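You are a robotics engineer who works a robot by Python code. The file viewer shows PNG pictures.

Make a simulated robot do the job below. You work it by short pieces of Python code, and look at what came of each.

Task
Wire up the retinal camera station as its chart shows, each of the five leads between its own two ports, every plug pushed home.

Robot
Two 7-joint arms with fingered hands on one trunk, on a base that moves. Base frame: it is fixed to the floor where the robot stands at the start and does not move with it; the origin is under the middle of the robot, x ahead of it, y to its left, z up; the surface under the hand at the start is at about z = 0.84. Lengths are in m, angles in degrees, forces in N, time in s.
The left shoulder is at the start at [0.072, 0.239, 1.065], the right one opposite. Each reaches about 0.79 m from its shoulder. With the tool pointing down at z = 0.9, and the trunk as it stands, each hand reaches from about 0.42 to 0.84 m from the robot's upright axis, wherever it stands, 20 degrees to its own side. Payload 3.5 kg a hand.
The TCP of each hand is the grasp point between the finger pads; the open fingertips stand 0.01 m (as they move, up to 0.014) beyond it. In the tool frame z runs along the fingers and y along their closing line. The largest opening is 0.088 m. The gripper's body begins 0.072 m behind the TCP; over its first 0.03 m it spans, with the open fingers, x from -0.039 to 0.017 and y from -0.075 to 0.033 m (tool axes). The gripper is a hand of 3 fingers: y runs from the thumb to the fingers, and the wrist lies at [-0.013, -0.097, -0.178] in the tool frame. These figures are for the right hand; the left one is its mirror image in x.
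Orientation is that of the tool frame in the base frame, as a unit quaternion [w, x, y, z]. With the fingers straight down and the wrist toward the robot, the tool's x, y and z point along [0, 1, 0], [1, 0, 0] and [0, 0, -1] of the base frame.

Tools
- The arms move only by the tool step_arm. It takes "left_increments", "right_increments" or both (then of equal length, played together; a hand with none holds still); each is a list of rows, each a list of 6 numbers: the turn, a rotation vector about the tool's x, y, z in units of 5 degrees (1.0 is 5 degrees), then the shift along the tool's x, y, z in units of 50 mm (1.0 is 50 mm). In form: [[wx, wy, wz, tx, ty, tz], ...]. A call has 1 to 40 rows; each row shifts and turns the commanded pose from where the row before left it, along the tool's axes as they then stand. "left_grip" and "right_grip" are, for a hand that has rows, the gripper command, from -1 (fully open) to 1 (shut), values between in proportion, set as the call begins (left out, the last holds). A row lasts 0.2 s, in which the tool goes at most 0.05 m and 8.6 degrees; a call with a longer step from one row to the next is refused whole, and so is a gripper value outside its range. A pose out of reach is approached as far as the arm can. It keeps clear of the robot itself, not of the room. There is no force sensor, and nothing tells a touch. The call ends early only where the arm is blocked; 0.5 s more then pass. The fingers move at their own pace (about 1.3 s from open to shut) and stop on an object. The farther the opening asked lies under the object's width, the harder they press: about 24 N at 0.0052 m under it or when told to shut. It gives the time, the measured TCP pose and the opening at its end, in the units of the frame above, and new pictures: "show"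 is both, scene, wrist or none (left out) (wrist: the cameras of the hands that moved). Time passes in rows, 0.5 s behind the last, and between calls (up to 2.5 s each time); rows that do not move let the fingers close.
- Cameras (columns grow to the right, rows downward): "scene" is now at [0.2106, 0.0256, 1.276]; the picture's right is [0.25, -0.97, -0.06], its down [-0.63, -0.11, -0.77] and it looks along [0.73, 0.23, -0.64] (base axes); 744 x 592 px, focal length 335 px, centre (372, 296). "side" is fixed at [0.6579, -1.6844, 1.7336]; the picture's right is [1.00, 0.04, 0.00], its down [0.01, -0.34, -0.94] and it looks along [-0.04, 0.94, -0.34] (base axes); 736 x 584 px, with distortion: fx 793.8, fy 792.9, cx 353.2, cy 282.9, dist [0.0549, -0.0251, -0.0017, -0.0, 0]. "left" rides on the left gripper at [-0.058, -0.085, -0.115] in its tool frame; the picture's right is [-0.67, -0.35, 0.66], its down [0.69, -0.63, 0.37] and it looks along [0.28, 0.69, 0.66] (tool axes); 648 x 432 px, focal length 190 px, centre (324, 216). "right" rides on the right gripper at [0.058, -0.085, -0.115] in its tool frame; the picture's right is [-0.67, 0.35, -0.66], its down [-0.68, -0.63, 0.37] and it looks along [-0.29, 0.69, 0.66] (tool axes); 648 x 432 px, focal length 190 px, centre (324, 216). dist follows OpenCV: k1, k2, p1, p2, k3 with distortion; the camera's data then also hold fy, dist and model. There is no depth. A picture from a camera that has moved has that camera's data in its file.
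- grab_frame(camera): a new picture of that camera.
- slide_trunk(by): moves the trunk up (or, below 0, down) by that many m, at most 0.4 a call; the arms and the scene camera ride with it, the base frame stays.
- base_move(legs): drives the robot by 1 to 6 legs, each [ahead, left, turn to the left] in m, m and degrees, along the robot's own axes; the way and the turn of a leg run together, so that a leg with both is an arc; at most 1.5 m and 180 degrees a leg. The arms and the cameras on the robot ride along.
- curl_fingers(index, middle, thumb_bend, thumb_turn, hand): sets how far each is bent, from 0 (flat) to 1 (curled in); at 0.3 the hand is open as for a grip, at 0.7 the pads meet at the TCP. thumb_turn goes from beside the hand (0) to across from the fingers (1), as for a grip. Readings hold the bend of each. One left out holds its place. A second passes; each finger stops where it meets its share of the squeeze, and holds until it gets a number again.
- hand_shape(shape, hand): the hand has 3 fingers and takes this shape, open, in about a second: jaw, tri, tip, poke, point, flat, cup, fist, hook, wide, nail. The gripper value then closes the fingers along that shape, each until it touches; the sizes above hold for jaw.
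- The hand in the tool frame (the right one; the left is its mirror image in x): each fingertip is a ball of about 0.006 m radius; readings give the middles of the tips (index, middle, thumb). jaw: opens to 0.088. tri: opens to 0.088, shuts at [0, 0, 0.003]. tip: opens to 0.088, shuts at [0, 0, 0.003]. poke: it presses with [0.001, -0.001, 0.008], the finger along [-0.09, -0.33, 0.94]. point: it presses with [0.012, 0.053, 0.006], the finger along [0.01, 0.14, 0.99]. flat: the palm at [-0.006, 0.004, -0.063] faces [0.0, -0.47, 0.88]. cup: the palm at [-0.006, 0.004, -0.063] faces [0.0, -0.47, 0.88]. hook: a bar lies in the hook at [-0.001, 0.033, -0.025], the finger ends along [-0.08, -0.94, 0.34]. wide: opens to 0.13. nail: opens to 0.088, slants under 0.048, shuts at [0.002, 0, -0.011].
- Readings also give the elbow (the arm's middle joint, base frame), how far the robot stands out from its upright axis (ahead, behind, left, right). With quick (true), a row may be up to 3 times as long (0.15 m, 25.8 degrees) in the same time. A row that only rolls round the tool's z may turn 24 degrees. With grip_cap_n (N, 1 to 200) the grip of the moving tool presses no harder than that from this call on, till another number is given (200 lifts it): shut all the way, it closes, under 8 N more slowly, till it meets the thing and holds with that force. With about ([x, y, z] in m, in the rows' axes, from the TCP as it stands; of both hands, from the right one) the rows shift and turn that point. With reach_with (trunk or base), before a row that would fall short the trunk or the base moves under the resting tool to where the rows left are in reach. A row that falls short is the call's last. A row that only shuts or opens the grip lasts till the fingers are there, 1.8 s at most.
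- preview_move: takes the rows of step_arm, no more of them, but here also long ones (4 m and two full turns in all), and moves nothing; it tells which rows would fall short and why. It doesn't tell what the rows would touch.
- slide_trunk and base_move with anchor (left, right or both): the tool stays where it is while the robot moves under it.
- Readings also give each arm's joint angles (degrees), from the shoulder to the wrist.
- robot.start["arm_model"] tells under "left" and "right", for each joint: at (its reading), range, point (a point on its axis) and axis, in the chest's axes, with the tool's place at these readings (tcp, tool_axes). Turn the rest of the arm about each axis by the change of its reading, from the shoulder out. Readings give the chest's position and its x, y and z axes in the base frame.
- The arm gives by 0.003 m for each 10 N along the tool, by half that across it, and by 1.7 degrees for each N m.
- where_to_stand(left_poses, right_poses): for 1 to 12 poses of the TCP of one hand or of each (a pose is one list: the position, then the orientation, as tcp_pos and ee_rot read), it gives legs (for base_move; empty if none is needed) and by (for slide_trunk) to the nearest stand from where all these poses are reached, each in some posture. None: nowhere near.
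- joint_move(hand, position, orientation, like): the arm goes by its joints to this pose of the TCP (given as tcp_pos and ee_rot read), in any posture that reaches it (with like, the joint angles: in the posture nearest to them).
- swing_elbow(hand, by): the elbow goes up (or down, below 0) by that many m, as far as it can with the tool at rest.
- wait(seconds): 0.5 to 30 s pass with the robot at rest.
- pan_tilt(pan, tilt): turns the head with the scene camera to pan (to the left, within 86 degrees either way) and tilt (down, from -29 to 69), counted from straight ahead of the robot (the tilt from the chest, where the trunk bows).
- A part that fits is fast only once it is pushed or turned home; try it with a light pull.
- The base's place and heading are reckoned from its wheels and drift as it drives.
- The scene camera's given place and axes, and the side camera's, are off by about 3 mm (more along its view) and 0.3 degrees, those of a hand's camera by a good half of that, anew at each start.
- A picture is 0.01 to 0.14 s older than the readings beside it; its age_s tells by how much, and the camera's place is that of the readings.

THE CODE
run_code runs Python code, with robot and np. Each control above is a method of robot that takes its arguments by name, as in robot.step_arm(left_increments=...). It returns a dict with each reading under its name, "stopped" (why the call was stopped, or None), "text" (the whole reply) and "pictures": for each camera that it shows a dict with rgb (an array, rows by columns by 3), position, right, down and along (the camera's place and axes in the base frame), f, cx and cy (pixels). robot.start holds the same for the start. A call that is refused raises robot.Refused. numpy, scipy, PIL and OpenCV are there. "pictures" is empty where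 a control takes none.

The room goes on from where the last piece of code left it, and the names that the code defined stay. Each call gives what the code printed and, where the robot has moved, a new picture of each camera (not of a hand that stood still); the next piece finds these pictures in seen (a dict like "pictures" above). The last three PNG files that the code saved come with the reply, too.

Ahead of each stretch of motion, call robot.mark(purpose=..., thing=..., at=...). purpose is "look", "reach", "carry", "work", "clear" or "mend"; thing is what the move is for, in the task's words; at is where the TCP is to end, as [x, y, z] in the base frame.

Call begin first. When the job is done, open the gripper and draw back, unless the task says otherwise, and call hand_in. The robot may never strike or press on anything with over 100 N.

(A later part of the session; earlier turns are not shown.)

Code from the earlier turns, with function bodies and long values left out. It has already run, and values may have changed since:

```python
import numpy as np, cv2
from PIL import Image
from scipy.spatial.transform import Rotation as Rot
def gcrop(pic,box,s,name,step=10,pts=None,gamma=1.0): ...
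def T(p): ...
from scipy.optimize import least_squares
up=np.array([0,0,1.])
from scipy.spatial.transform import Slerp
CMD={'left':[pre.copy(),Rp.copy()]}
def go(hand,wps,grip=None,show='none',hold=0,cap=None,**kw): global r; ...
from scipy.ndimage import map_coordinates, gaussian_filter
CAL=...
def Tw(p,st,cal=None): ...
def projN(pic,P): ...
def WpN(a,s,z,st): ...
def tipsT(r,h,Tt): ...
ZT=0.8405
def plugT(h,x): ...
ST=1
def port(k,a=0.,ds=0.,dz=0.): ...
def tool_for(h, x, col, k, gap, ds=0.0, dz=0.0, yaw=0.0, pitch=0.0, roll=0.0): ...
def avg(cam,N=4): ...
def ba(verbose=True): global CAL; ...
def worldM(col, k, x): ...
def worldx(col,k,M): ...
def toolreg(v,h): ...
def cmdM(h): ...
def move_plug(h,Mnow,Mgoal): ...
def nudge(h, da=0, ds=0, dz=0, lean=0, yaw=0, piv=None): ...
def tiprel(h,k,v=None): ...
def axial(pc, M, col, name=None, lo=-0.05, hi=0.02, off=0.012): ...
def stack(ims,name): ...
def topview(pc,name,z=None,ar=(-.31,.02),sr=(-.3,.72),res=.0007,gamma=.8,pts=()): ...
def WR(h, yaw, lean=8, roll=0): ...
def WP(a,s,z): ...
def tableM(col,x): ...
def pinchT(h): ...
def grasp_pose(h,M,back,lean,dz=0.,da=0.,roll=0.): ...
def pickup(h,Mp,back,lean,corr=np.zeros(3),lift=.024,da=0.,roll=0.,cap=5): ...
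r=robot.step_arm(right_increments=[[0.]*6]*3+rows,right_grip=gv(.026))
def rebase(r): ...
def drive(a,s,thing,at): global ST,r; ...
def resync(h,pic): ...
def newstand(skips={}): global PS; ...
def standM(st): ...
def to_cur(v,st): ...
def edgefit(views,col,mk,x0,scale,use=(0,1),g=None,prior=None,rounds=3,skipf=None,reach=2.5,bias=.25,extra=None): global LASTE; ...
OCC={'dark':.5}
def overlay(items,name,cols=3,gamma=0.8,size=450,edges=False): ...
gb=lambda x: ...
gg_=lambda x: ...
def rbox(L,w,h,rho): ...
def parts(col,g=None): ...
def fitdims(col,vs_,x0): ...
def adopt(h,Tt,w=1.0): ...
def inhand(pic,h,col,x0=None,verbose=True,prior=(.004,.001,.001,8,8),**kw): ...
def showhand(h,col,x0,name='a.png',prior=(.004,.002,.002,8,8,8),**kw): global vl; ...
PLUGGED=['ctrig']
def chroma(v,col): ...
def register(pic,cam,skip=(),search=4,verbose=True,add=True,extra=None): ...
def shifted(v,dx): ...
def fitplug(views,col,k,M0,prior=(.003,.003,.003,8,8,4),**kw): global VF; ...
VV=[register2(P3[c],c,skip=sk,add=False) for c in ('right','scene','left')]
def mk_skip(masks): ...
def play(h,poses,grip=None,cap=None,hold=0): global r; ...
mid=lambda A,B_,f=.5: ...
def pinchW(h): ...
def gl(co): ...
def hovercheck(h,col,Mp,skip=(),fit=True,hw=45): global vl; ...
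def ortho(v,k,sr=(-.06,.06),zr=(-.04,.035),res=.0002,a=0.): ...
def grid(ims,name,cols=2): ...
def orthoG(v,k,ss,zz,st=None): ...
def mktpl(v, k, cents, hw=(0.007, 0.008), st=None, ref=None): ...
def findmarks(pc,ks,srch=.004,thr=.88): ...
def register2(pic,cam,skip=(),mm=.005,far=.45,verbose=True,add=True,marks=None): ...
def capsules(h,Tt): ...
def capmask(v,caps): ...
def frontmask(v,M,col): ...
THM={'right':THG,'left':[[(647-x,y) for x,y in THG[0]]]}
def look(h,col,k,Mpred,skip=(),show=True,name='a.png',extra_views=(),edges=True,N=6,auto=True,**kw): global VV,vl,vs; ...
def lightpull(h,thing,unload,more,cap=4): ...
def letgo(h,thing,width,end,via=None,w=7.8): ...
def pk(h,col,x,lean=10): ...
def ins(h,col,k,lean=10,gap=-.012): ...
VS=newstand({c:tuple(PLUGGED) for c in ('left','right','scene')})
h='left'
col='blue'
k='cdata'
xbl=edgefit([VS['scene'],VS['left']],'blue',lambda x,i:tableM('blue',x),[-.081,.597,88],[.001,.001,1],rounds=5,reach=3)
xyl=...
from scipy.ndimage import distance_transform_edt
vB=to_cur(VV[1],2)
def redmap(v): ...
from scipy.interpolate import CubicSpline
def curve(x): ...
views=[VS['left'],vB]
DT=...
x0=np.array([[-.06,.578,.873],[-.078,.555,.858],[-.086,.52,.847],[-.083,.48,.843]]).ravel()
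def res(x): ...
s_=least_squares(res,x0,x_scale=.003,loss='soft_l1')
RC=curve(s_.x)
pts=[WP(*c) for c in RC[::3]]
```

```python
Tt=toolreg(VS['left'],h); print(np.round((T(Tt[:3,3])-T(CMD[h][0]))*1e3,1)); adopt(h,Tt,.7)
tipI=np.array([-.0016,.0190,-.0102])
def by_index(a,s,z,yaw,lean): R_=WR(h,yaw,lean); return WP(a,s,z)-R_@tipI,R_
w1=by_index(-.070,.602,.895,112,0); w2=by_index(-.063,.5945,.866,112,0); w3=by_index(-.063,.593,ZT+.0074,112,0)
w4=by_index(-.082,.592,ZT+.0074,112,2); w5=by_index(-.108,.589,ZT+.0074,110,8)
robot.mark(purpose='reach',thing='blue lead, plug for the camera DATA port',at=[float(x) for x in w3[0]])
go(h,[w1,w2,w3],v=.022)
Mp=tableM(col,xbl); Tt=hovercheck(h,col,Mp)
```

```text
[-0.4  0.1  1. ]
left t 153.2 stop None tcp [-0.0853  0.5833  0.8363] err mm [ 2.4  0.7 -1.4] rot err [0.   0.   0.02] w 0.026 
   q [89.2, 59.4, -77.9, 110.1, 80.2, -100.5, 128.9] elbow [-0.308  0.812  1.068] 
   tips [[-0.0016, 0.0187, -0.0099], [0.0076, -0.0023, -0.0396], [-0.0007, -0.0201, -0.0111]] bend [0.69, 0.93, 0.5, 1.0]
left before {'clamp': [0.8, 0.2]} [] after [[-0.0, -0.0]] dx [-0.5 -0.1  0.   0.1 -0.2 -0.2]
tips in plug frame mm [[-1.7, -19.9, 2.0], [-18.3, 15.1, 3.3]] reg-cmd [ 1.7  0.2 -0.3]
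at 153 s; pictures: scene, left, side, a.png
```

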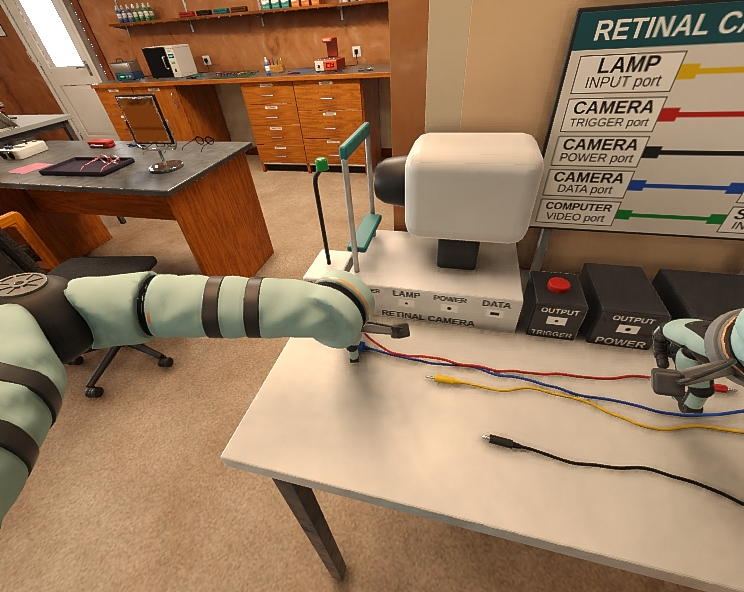

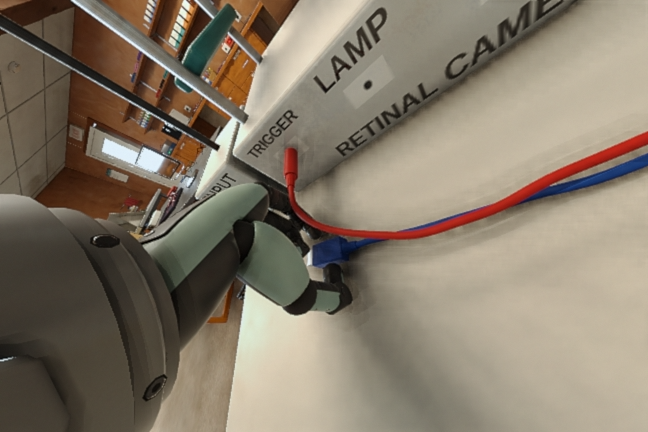

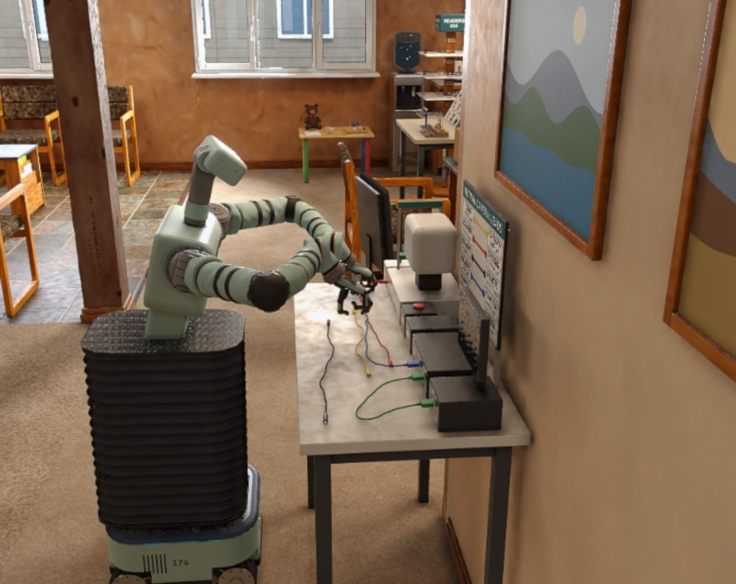

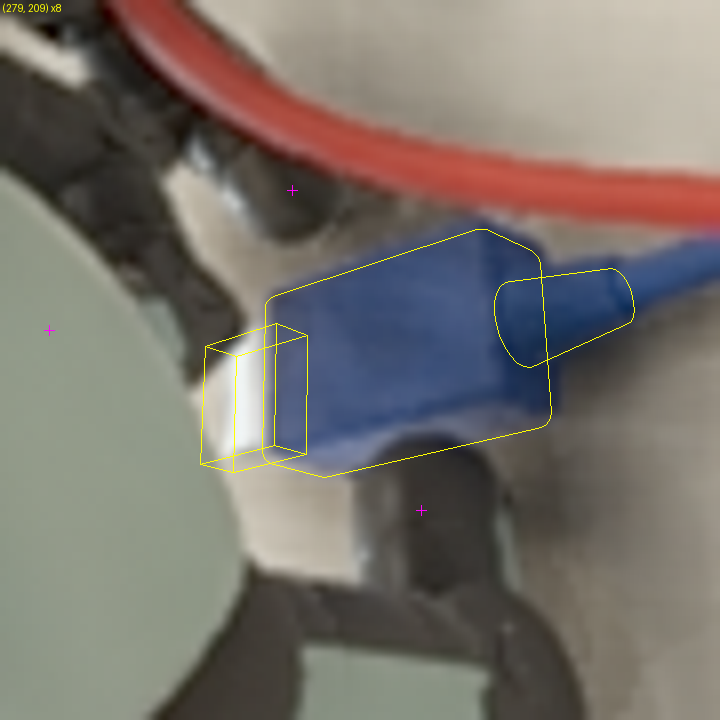

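```python
w4=by_index(-.076,.5905,ZT+.0078,112,1); w5=by_index(-.112,.586,ZT+.0078,110,8)
robot.mark(purpose='work',thing='blue lead, slide its plug out from under the red lead',at=[float(x) for x in w5[0]])
go(h,[w4,w5],v=.011)
vl=register2(avg(h,5),h,skip=PLUGGED); vs=register2(avg('scene',5),'scene',skip=PLUGGED,verbose=False)
Tt=toolreg(vl,h); print(np.round([Tw(x,ST) for x in tipsT(r,h,Tt)],4))
gcrop(vl,(280,200,380,300),8,'a.png',gamma=.6,pts=tipsT(r,h,Tt))
```

```text
left t 154.8 stop None tcp [-0.1356  0.5773  0.8375] err mm [ 1.7  0.  -0.9] rot err [-0.    0.19 -0.05] w 0.027 
   q [93.2, 58.3, -82.8, 118.6, 88.4, -113.2, 138.2] elbow [-0.304  0.802  1.081] 
   tips [[-0.0013, 0.0187, -0.0117], [0.0076, -0.0023, -0.0396], [-0.0007, -0.0201, -0.0111]] bend [0.7, 0.93, 0.5, 1.0]
left before {'lamp': [-0.8, 1.4], 'clamp': [-1.3, 2.5]} [] after [[0.1, -0.0], [-0.0, -0.0]] dx [ 0.8 -1.4 -0.3  1.1  1.   0.2]
[[-0.11    0.587   0.8488]
 [-0.1315  0.5844  0.8776]
 [-0.1467  0.5744  0.8482]]
at 155 s; pictures: scene, left, side, a.png
```

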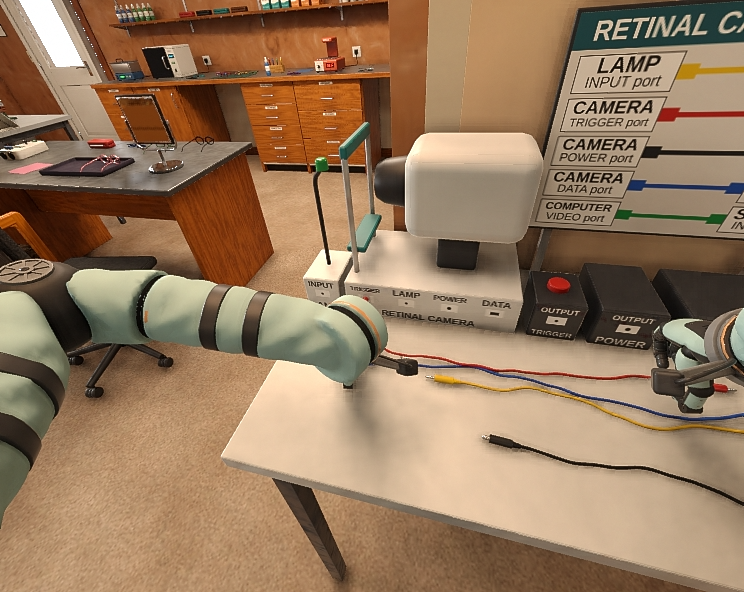

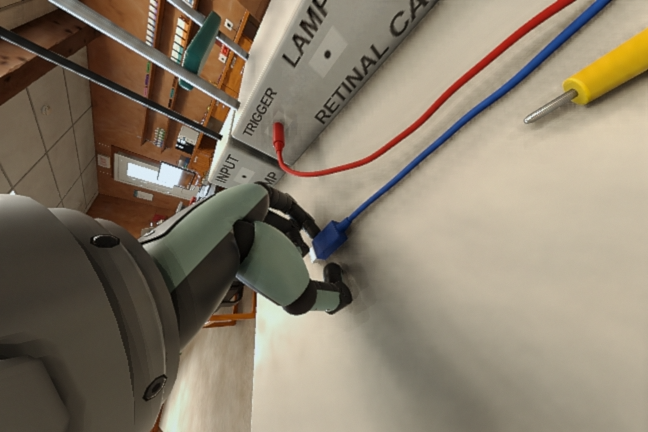

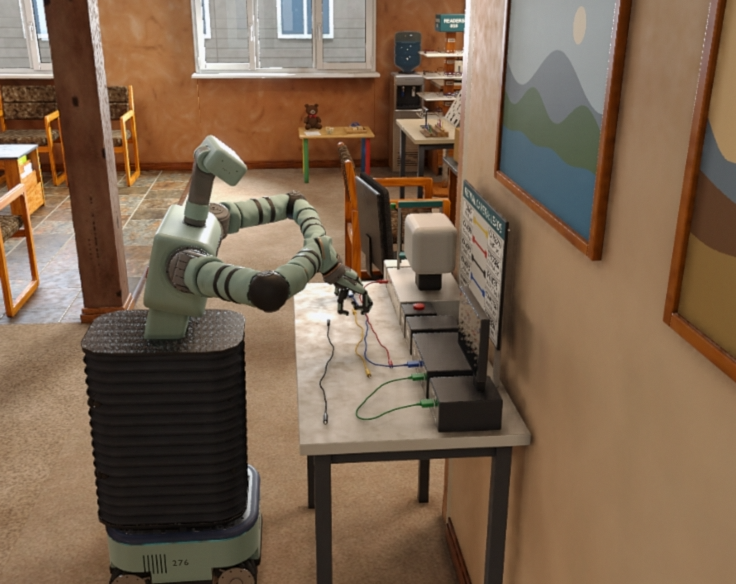

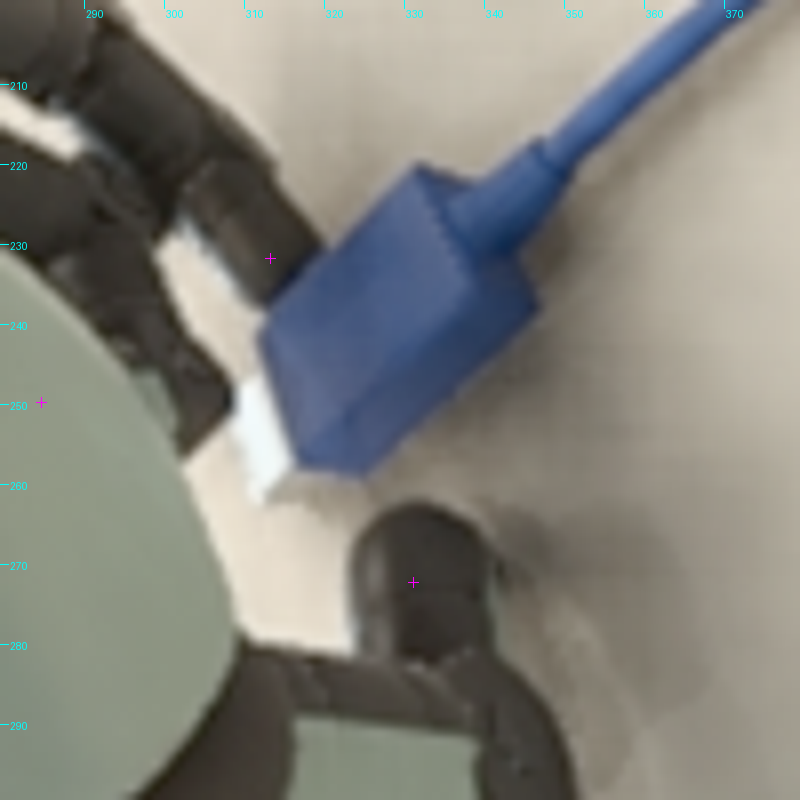

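```python
xbl=edgefit([vl],'blue',lambda x,i:tableM('blue',x),[-.125,.590,104],[.001,.001,1],rounds=6,reach=4)
Mp=tableM(col,xbl); tp=tipsT(r,h,Tt)
print(np.round([(np.linalg.inv(Mp)@np.r_[x,1])[:3]*1e3 for x in tp],1))
overlay([(vl,Mp,col,40,tp)],'a.png',size=720,gamma=.6,edges=True)
```

```text
edges [112] med 0.14 x [-0.1251, 0.5886, 104.4537] sd [0.0001, 0.0001, 0.217] bias [0.05]
[[ -5.3 -14.2   3.6]
 [ -2.5   7.2  32.4]
 [ -8.4  24.5   3. ]]
at 155 s; pictures: a.png
```

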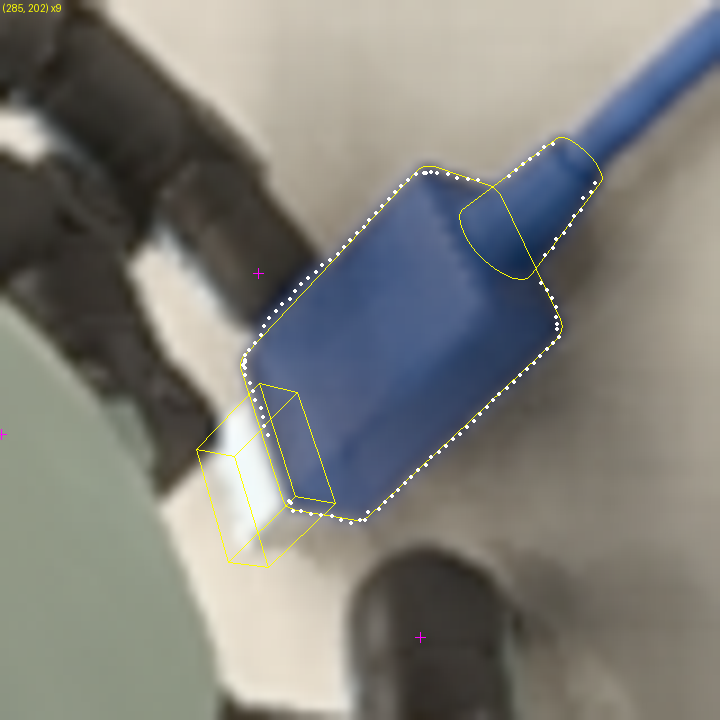

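```python
adopt(h,Tt,.8); BACK=.0208; LEAN=14
p,R=grasp_pose(h,Mp,BACK,LEAN,dz=.0003)
robot.mark(purpose='reach',thing='blue lead, plug for the camera DATA port',at=[float(x) for x in p])
p0,R0=CMD[h]; e=Mp[:3,0]; w1=p0+.3*(p-p0)-.0025*Mp[:3,1]
go(h,[(w1,Slerp([0,1],Rot.from_matrix([R0,R]))([.3]).as_matrix()[0]),(p,R)],N=4)
vl=register2(avg(h,5),h,skip=PLUGGED); Tt=toolreg(vl,h); tp=tipsT(r,h,Tt)
xbl=edgefit([vl],'blue',lambda x,i:tableM('blue',x),xbl,[.001,.001,1],rounds=5,reach=4,skipf=mk_skip({0:capmask(vl,capsules(h,Tt)[1:2])})); Mp=tableM(col,xbl)
loc=np.array([(np.linalg.inv(Mp)@np.r_[x,1])[:3]*1e3 for x in tp]); print(np.round(loc,1))
overlay([(vl,Mp,col,40,tp)],'b.png',size=720,gamma=.6,edges=True)
c=(loc[0]+loc[2])/2
if -23<c[0]<-18 and abs(c[1])<3 and c[2]<2.6:
    go(h,None,grip=1,cap=5,hold=1)
    go(h,[(CMD[h][0]+[0,0,.024],None)],N=3,ease=False)
    xh=showhand(h,col,[BACK,-.0015,-.010,0,-LEAN,0],rounds=4,reach=3.5,skipf=mk_skip({0:THM[h]}))
```

```text
left t 155.9 stop None tcp [-0.1288  0.5681  0.837 ] err mm [-1.8  0.1  0.4] rot err [ 0.16  0.18 -0.19] w 0.027 
   q [95.1, 54.3, -84.1, 114.9, 89.9, -115.8, 132.6] elbow [-0.291  0.784  1.08 ] 
   tips [[-0.0013, 0.0187, -0.0117], [0.0076, -0.0023, -0.0396], [-0.0007, -0.0201, -0.0111]] bend [0.7, 0.93, 0.5, 1.0]
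left before {'clamp': [1.4, -0.4]} [] after [[-0.0, 0.0]] dx [-1.   0.2  0.  -0.2 -0.5 -0.4]
edges [86] med 0.14 x [-0.126, 0.5894, 104.4986] sd [0.0001, 0.0001, 0.2555] bias [0.16]
[[-20.2 -18.2   4.1]
 [-18.6   2.7  33.4]
 [-19.6  20.6   3.7]]
at 156 s; pictures: scene, left, side, b.png
```

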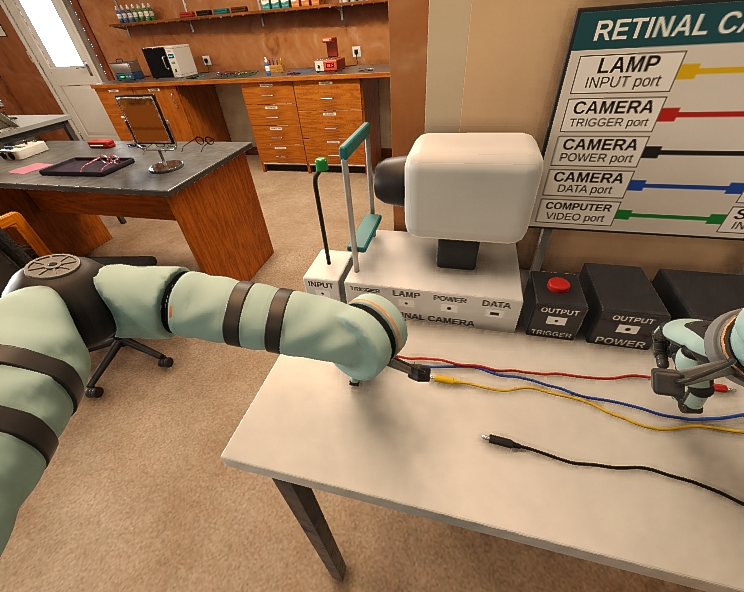

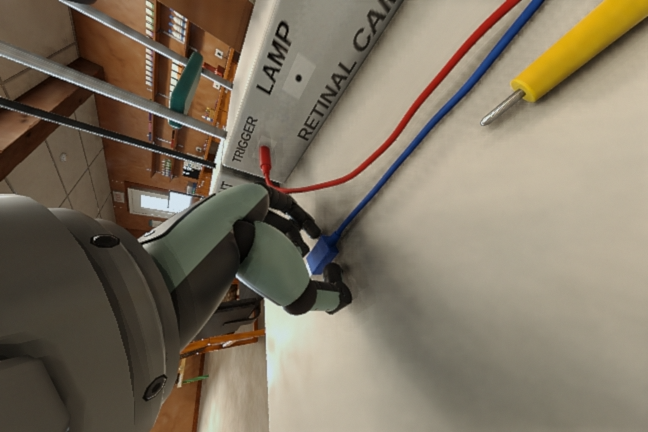

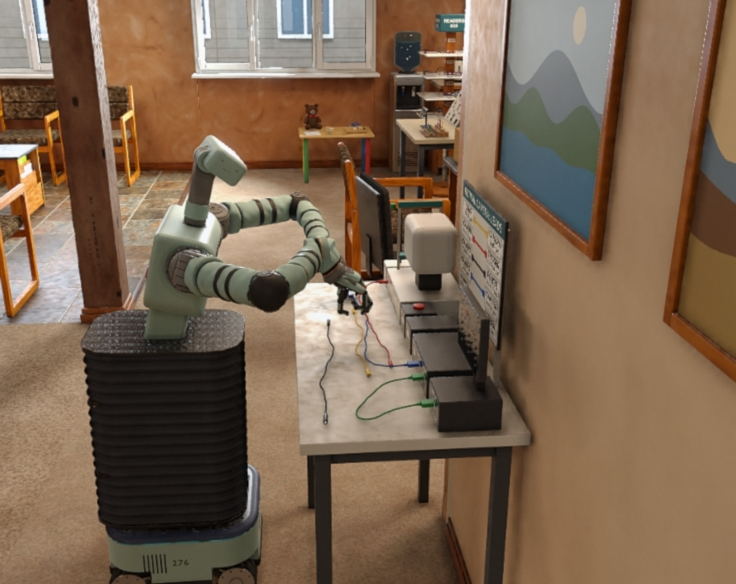

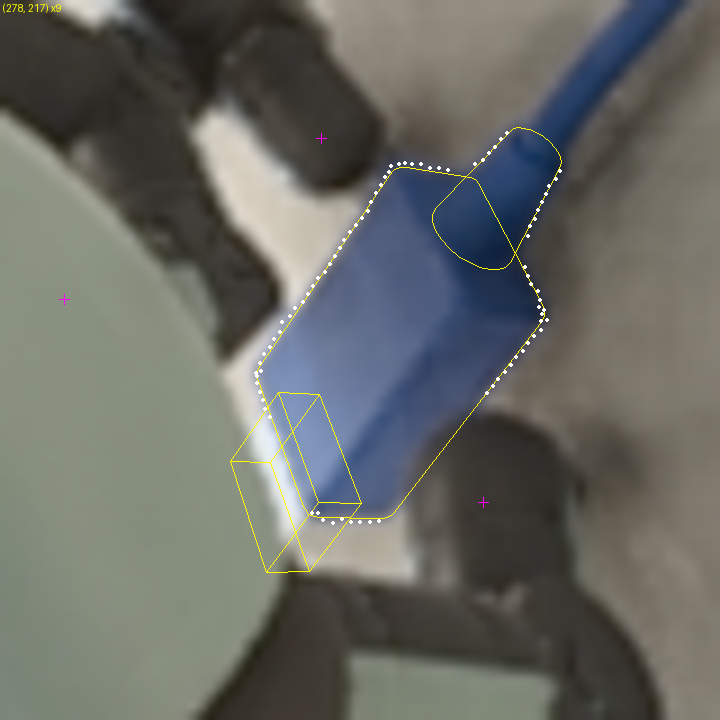

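```python
go(h,[(CMD[h][0]+[0,0,-.002]-.0007*Mp[:3,0]-.0007*Mp[:3,1],None)],N=1)
go(h,None,grip=1,cap=5,hold=1)
go(h,[(CMD[h][0]+[0,0,.024],None)],N=3,ease=False)
xh=showhand(h,col,[BACK,-.0015,-.010,0,-LEAN,0],rounds=4,reach=3.5,skipf=mk_skip({0:THM[h]}))
```

```text
left t 156.5 stop None tcp [-0.1277  0.5667  0.8367] err mm [-1.6 -0.8  2.1] rot err [ 0.09  0.08 -0.2 ] w 0.0269 
   q [95.0, 53.9, -84.1, 114.6, 89.7, -115.8, 132.7] elbow [-0.288  0.784  1.079] 
   tips [[-0.0013, 0.0187, -0.0117], [0.0076, -0.0023, -0.0396], [-0.0007, -0.0201, -0.0111]] bend [0.7, 0.93, 0.5, 1.0]
left t 157.3 stop None tcp [-0.129   0.5658  0.8369] err mm [-2.9 -1.7  2.3] rot err [-0.06  0.05 -0.22] w 0.0174 
   q [95.0, 53.9, -84.1, 114.6, 89.7, -115.8, 132.7] elbow [-0.288  0.784  1.079] 
   tips [[-0.002, 0.013, -0.011], [0.0076, -0.0023, -0.0396], [-0.0029, -0.0149, -0.0106]] bend [0.73, 0.93, 0.5, 1.0]
left t 158.2 stop None tcp [-0.1274  0.5658  0.8586] err mm [-1.3 -1.7 -0. ] rot err [-0.    0.15 -0.21] w 0.0137 
   q [97.8, 54.9, -83.3, 115.2, 93.5, -117.1, 132.5] elbow [-0.291  0.783  1.097] 
   tips [[-0.0017, 0.0122, -0.0098], [0.0075, -0.0029, -0.0454], [-0.002, -0.0157, -0.0128]] bend [0.73, 0.97, 0.5, 1.0]
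edges [42] med 0.15 x [0.021, -0.0022, -0.0099, -6.8617, -18.3777, -0.1156] sd [0.0009, 0.0012, 0.0013, 2.4602, 2.6484, 2.6137] bias [-0.15]
at 158 s; pictures: scene, left, side, a.png
```

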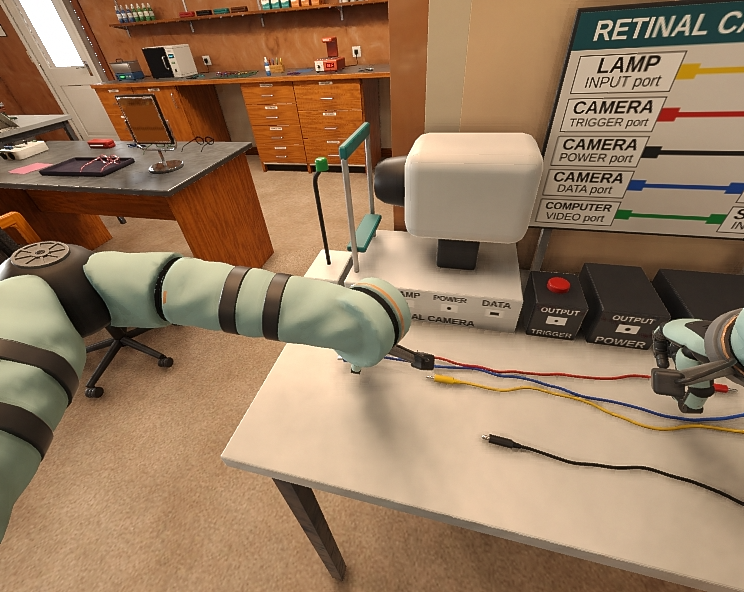

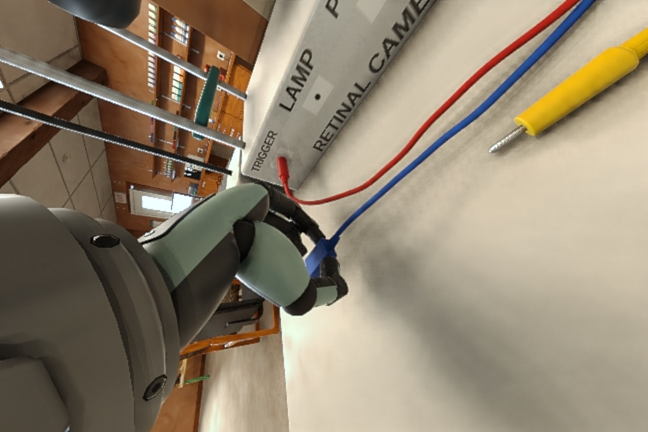

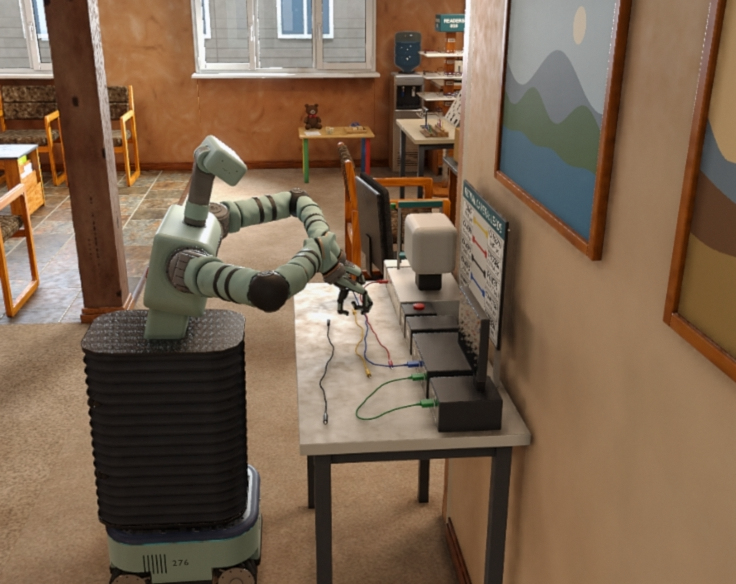

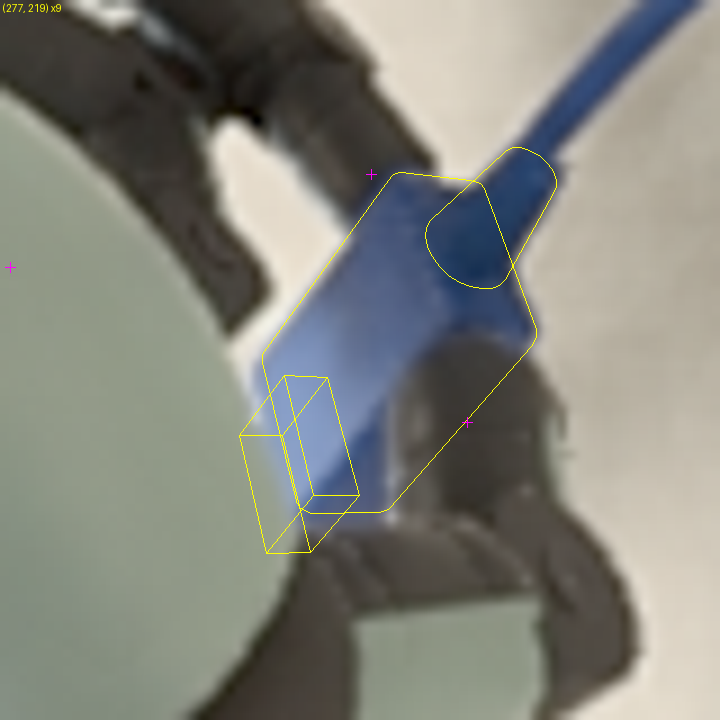

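```python
xh=np.array([.022,-.002,-.0095,-3,-15,0])
pg,Rg=tool_for(h,xh,col,k,.010)
robot.mark(purpose='carry',thing='blue lead, plug for the camera DATA port',at=[float(x) for x in pg])
go(h,[(WP(-.135,.545,.905),WR(h,70,14)),(WP(-.125,.46,.935),WR(h,25,14)),(WP(-.105,.36,.925),WR(h,5,14)),(WP(-.085,.315,.895),WR(h,5,14))],w=7.8,v=.03,grip=1,cap=10)
vs=register2(avg('scene',3),'scene',skip=PLUGGED,verbose=False)
topview(vs,'a.png',sr=(-.1,.72),ar=(-.31,.03),res=.0006)
```

```text
left t 162.6 stop None tcp [-0.0929  0.3078  0.8942] err mm [-2.7 -2.4 -0.8] rot err [ 0.07  0.11 -0.12] w 0.0123 
   q [93.4, 28.4, -62.4, 82.3, 96.9, -68.7, 1.5] elbow [-0.255  0.664  1.04 ] 
   tips [[-0.0027, 0.0103, -0.0096], [0.0068, -0.0034, -0.0475], [-0.0021, -0.0147, -0.0119]] bend [0.73, 0.99, 0.5, 1.0]
at 163 s; pictures: scene, left, side, a.png
```

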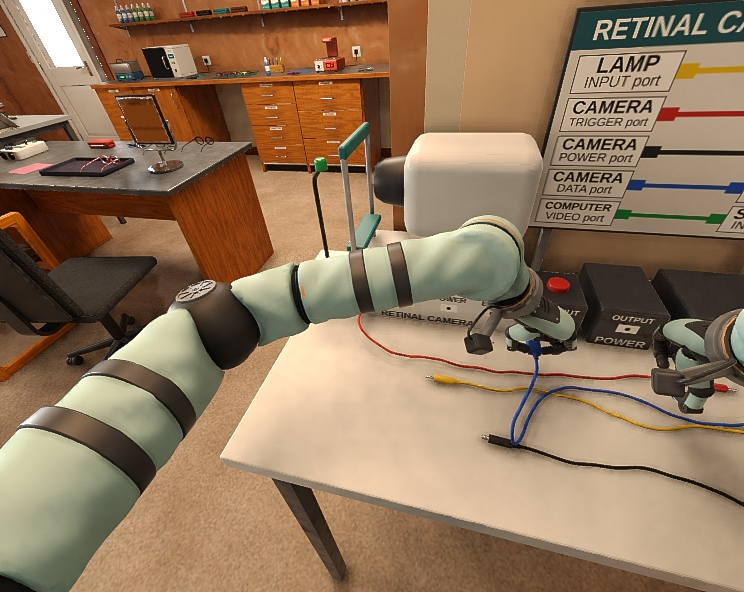

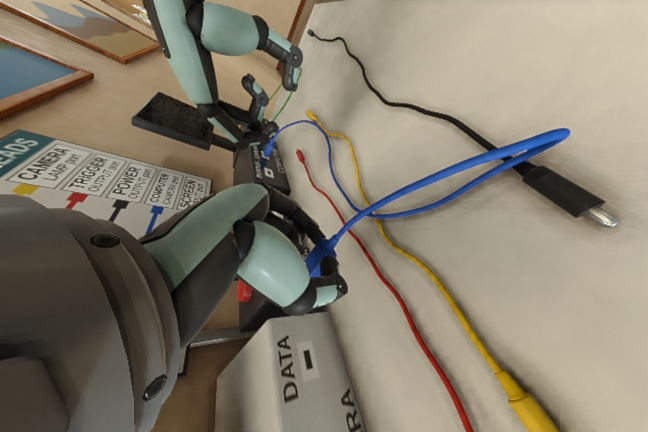

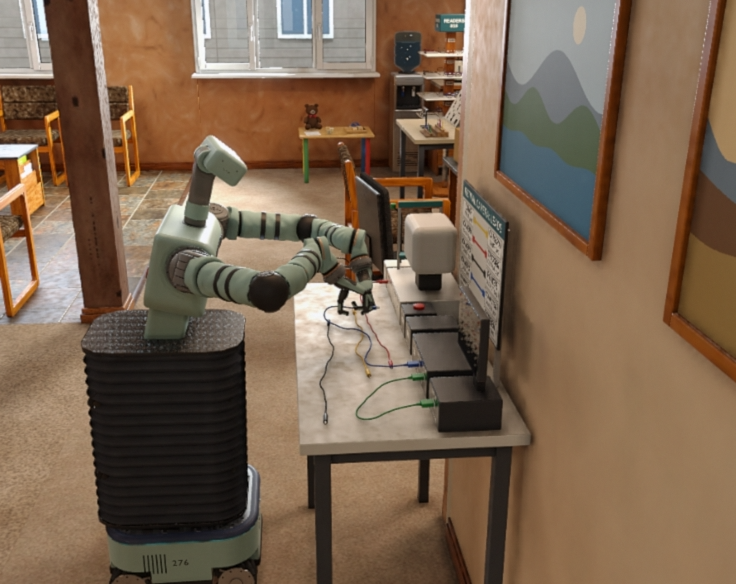

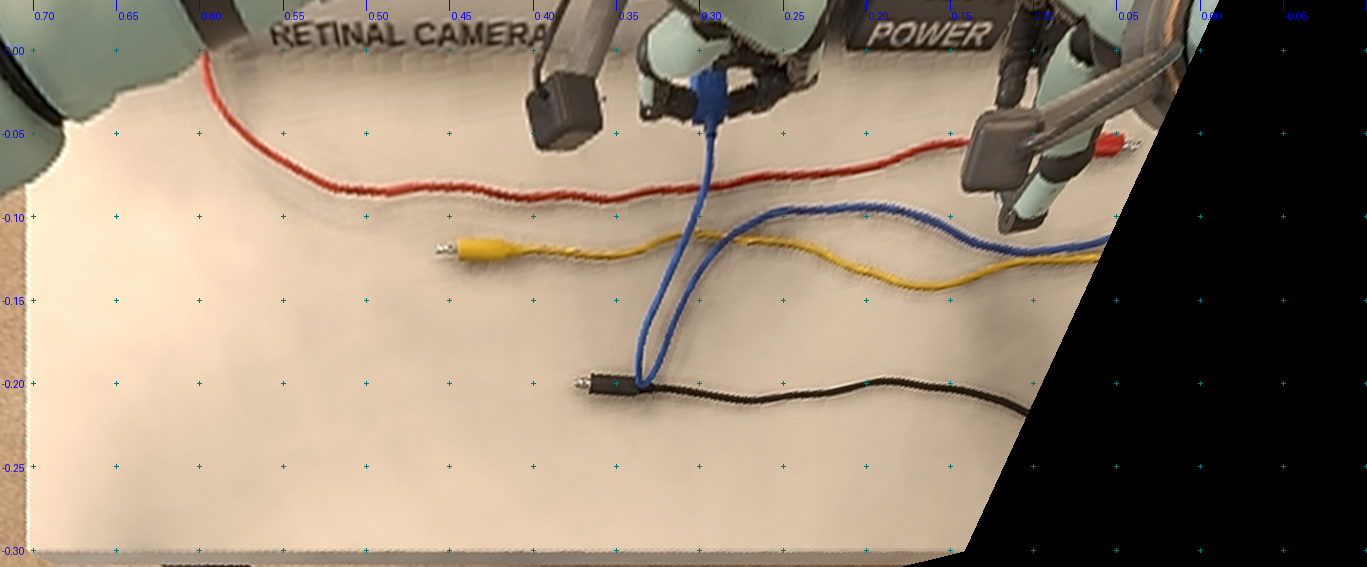

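```python
vl=register2(avg(h,5),h,skip=PLUGGED); Tt=toolreg(vl,h)
Mpred=Tt@plugT(h,xh); caps=capsules(h,Tt); vr=register2(avg('right',5),'right',skip=PLUGGED); vs=register2(avg('scene',5),'scene',skip=PLUGGED,verbose=False)
VV=[vl,vs,vr]; masks={0:THM[h],1:capmask(vs,caps)+frontmask(vs,Mpred,col),2:capmask(vr,caps)+frontmask(vr,Mpred,col)}
M,xw=fitplug(VV,col,k,Mpred,rounds=5,skipf=mk_skip(masks),reach=4)
overlay([(VF[0],M,col,32),(VF[1],M,col,18),(VF[2],M,col,30)],'b.png',size=540,gamma=.55,edges=True)
Mh=np.linalg.inv(toolreg(VF[0],h))@M; print('in hand',np.round(Mh[:3,3]*1e3,1),np.round(Mh[:3,0],3))
```

```text
left before {'cdata': [1.8, -0.6], 'print': [0.8, -0.4]} [] after [[-0.1, -0.0], [0.0, 0.0]] dx [-1.4  0.4  0.1 -0.8 -0.5  0.6]
right before {'trig': [-0.9, 0.1], 'pow': [-0.8, 0.1]} [] after [[0.0, 0.0], [0.0, -0.0]] dx [ 0.9 -0.1  0.   0.1  0.9  0.2]
   edges [46, 13, 37] med 0.1 bias [-0.19 -0.21  0.08] cam chi [0.9, 0.4, 1.0]
   tip mm [-59.3 -46.5  23.2] yaw,pitch,roll [2.8 1.9 4.4] sd [0.5 0.3 0.5] [0.2 0.5 1. ]
in hand [19.3 -0.5 -4.5] [0.977 0.041 0.211]
at 163 s; pictures: b.png
```

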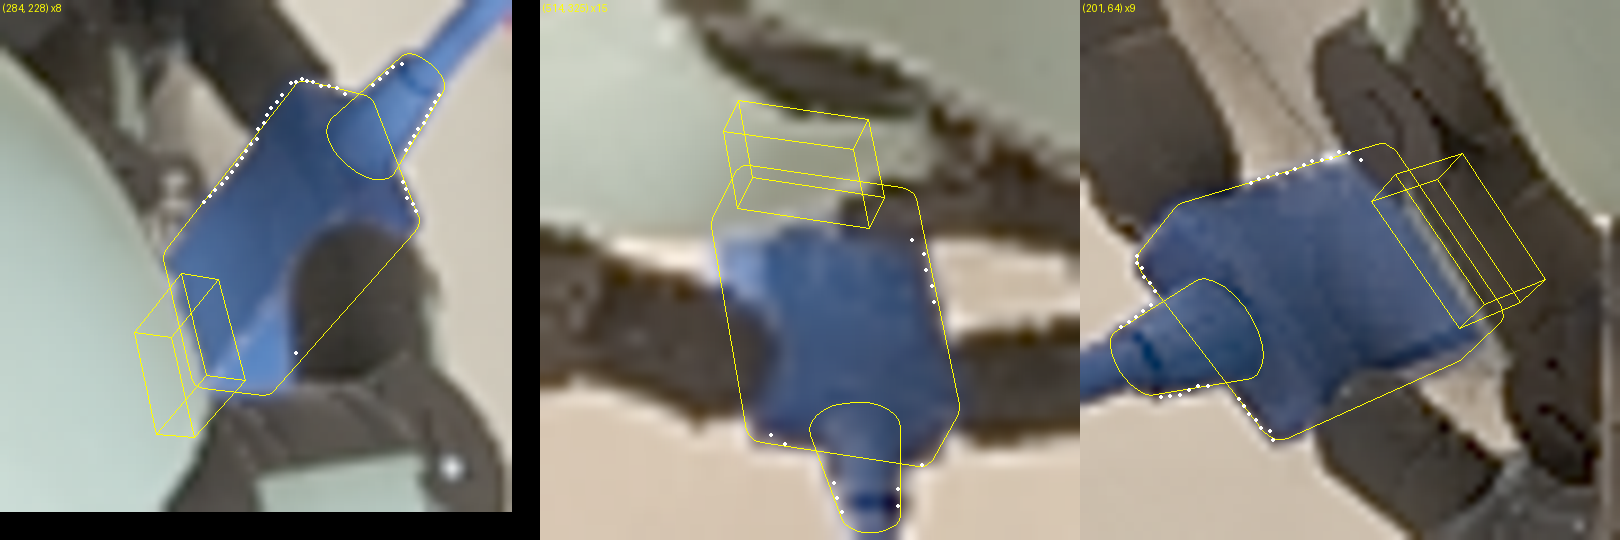

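```python
Mg=worldM(col,k,[-.006,0,0,0,0,1.])
pg,Rg=move_plug(h,M,Mg)
robot.mark(purpose='carry',thing='blue lead, plug for the camera DATA port',at=[float(x) for x in pg])
ea=port('trig',1)-port('trig'); es=np.cross(up,ea)
go(h,[(pg-ea*.016-es*.004+up*.002,Rg),(pg,Rg)],v=.02)
M,xw=look(h,col,k,Mg,reach=3.5,extra_views=('right',))
```

```text
left t 164.1 stop None tcp [-0.0379  0.3556  0.8748] err mm [-0.4 -2.1  2.2] rot err [ 0.23 -0.16 -0.19] w 0.0119 
   q [88.1, 29.1, -56.2, 69.0, 107.2, -69.0, -21.1] elbow [-0.26   0.676  1.015] 
   tips [[-0.0027, 0.0103, -0.0096], [0.0064, -0.002, -0.0485], [-0.0021, -0.0147, -0.0119]] bend [0.73, 1.0, 0.5, 1.0]
left before {'cpow': [-0.5, -1.3], 'pow': [-0.2, -0.3], 'print': [-0.2, -0.2]} [] after [[-0.0, 0.0], [0.0, 0.0], [-0.0, -0.0]] dx [ 0.2  0.4 -0.3 -0.3  0.3  0.1]
   edges [47, 8, 27] med 0.11 bias [0.06 0.03 0.07] cam chi [0.2, 0.3, 0.7]
   tip mm [-3.6  0.9 -0.1] yaw,pitch,roll [ 0.1 -1.1  0.1] sd [0.4 0.3 0.4] [0.3 0.4 1.2]
   in hand: front [18.8 -1.1 -4.1] axis [0.973 0.04  0.227] reg-cmd [ 1.  -1.5  1.5] 
   tips [[-35.3, -11.4, 1.6], [-35.0, 3.1, 40.8], [-36.2, 13.7, 2.6]]
at 164 s; pictures: scene, left, side, a.png
```

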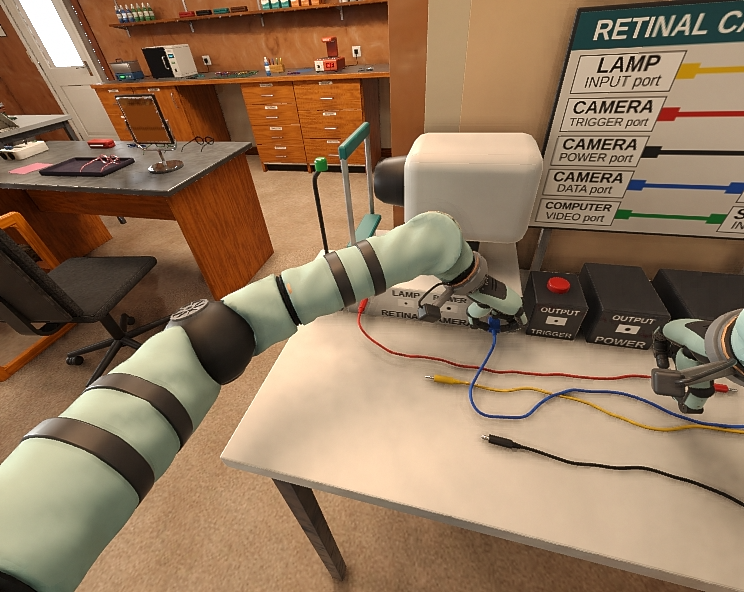

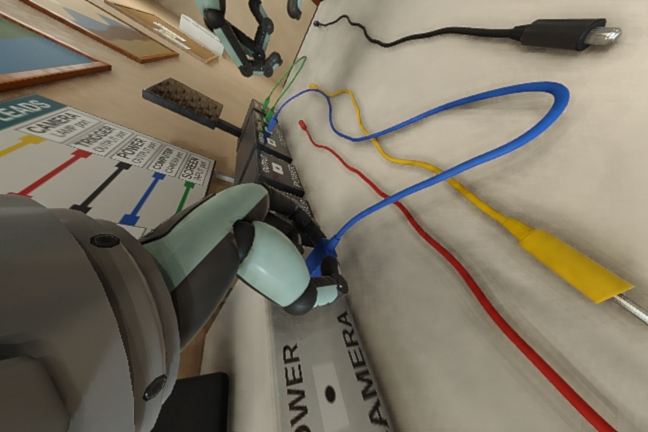

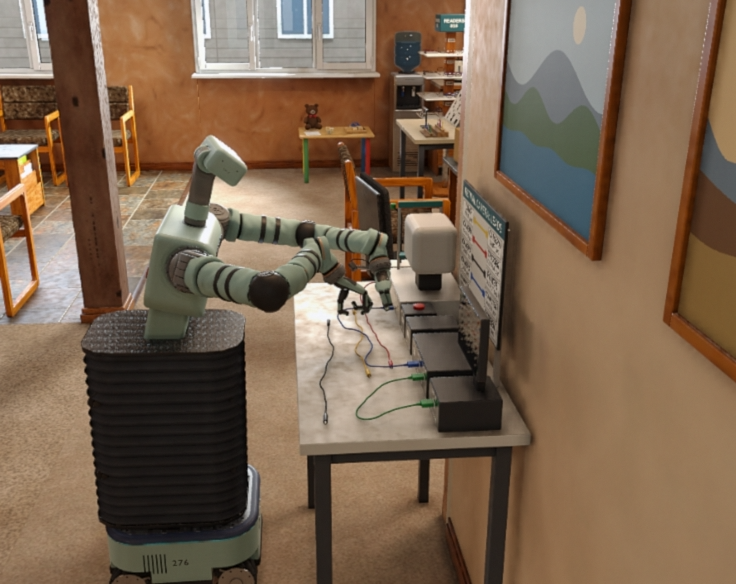

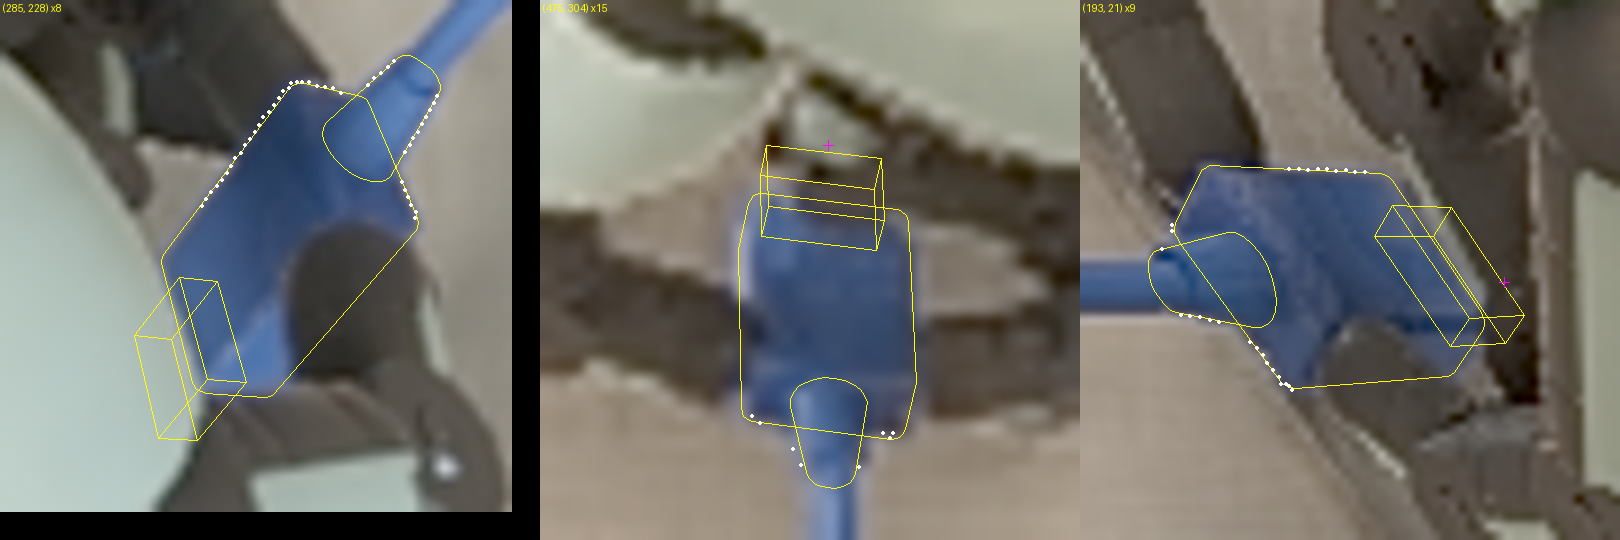

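```python
wp=[move_plug(h,M,worldM(col,k,x)) for x in ([-.002,.0002,0,0,-.6,0],[.004,.0002,0,0,-.6,0])]
robot.mark(purpose='work',thing='blue lead, plug into the camera DATA port',at=[float(x) for x in wp[-1][0]])
play(h,[wp[0],mid(wp[0],wp[1],.25),mid(wp[0],wp[1],.65),wp[1]],grip=1,cap=12)
M,xw=look(h,col,k,worldM(col,k,[.002,0,0,0,0,0]),reach=3,extra_views=('right',))
```

```text
left t 165.4 stop None tcp [-0.0318  0.3551  0.8731] err mm [-2.  -2.   0.7] rot err [-0.09 -0.09  0.23] w 0.0118 
   q [88.1, 28.2, -55.6, 66.9, 107.5, -68.8, -23.7] elbow [-0.259  0.671  1.018] 
   tips [[-0.0015, 0.0106, -0.0095], [0.0064, -0.002, -0.0485], [-0.0016, -0.0152, -0.0112]] bend [0.73, 1.0, 0.5, 1.0]
left before {'cpow': [1.8, -1.6], 'pow': [0.6, -0.2], 'print': [0.5, -0.1]} [] after [[-0.1, 0.0], [0.1, 0.0], [-0.0, -0.0]] dx [-0.9  0.5 -0.4 -0.  -0.2  0.6]
   edges [48, 12, 30] med 0.13 bias [0.02 0.13 0.22] cam chi [0.3, 0.2, 0.4]
   tip mm [1.7 0.3 0.4] yaw,pitch,roll [ 0.1  2.5 -0.7] sd [0.4 0.3 0.4] [0.3 0.4 1.2]
   in hand: front [18.8 -1.2 -4.8] axis [0.984 0.032 0.177] reg-cmd [-1.1 -1.5  0.6] 
   tips [[-28.7, -12.2, 0.8], [-30.0, 2.8, 39.8], [-30.0, 13.7, 0.9]]
at 165 s; pictures: scene, left, side, a.png
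```

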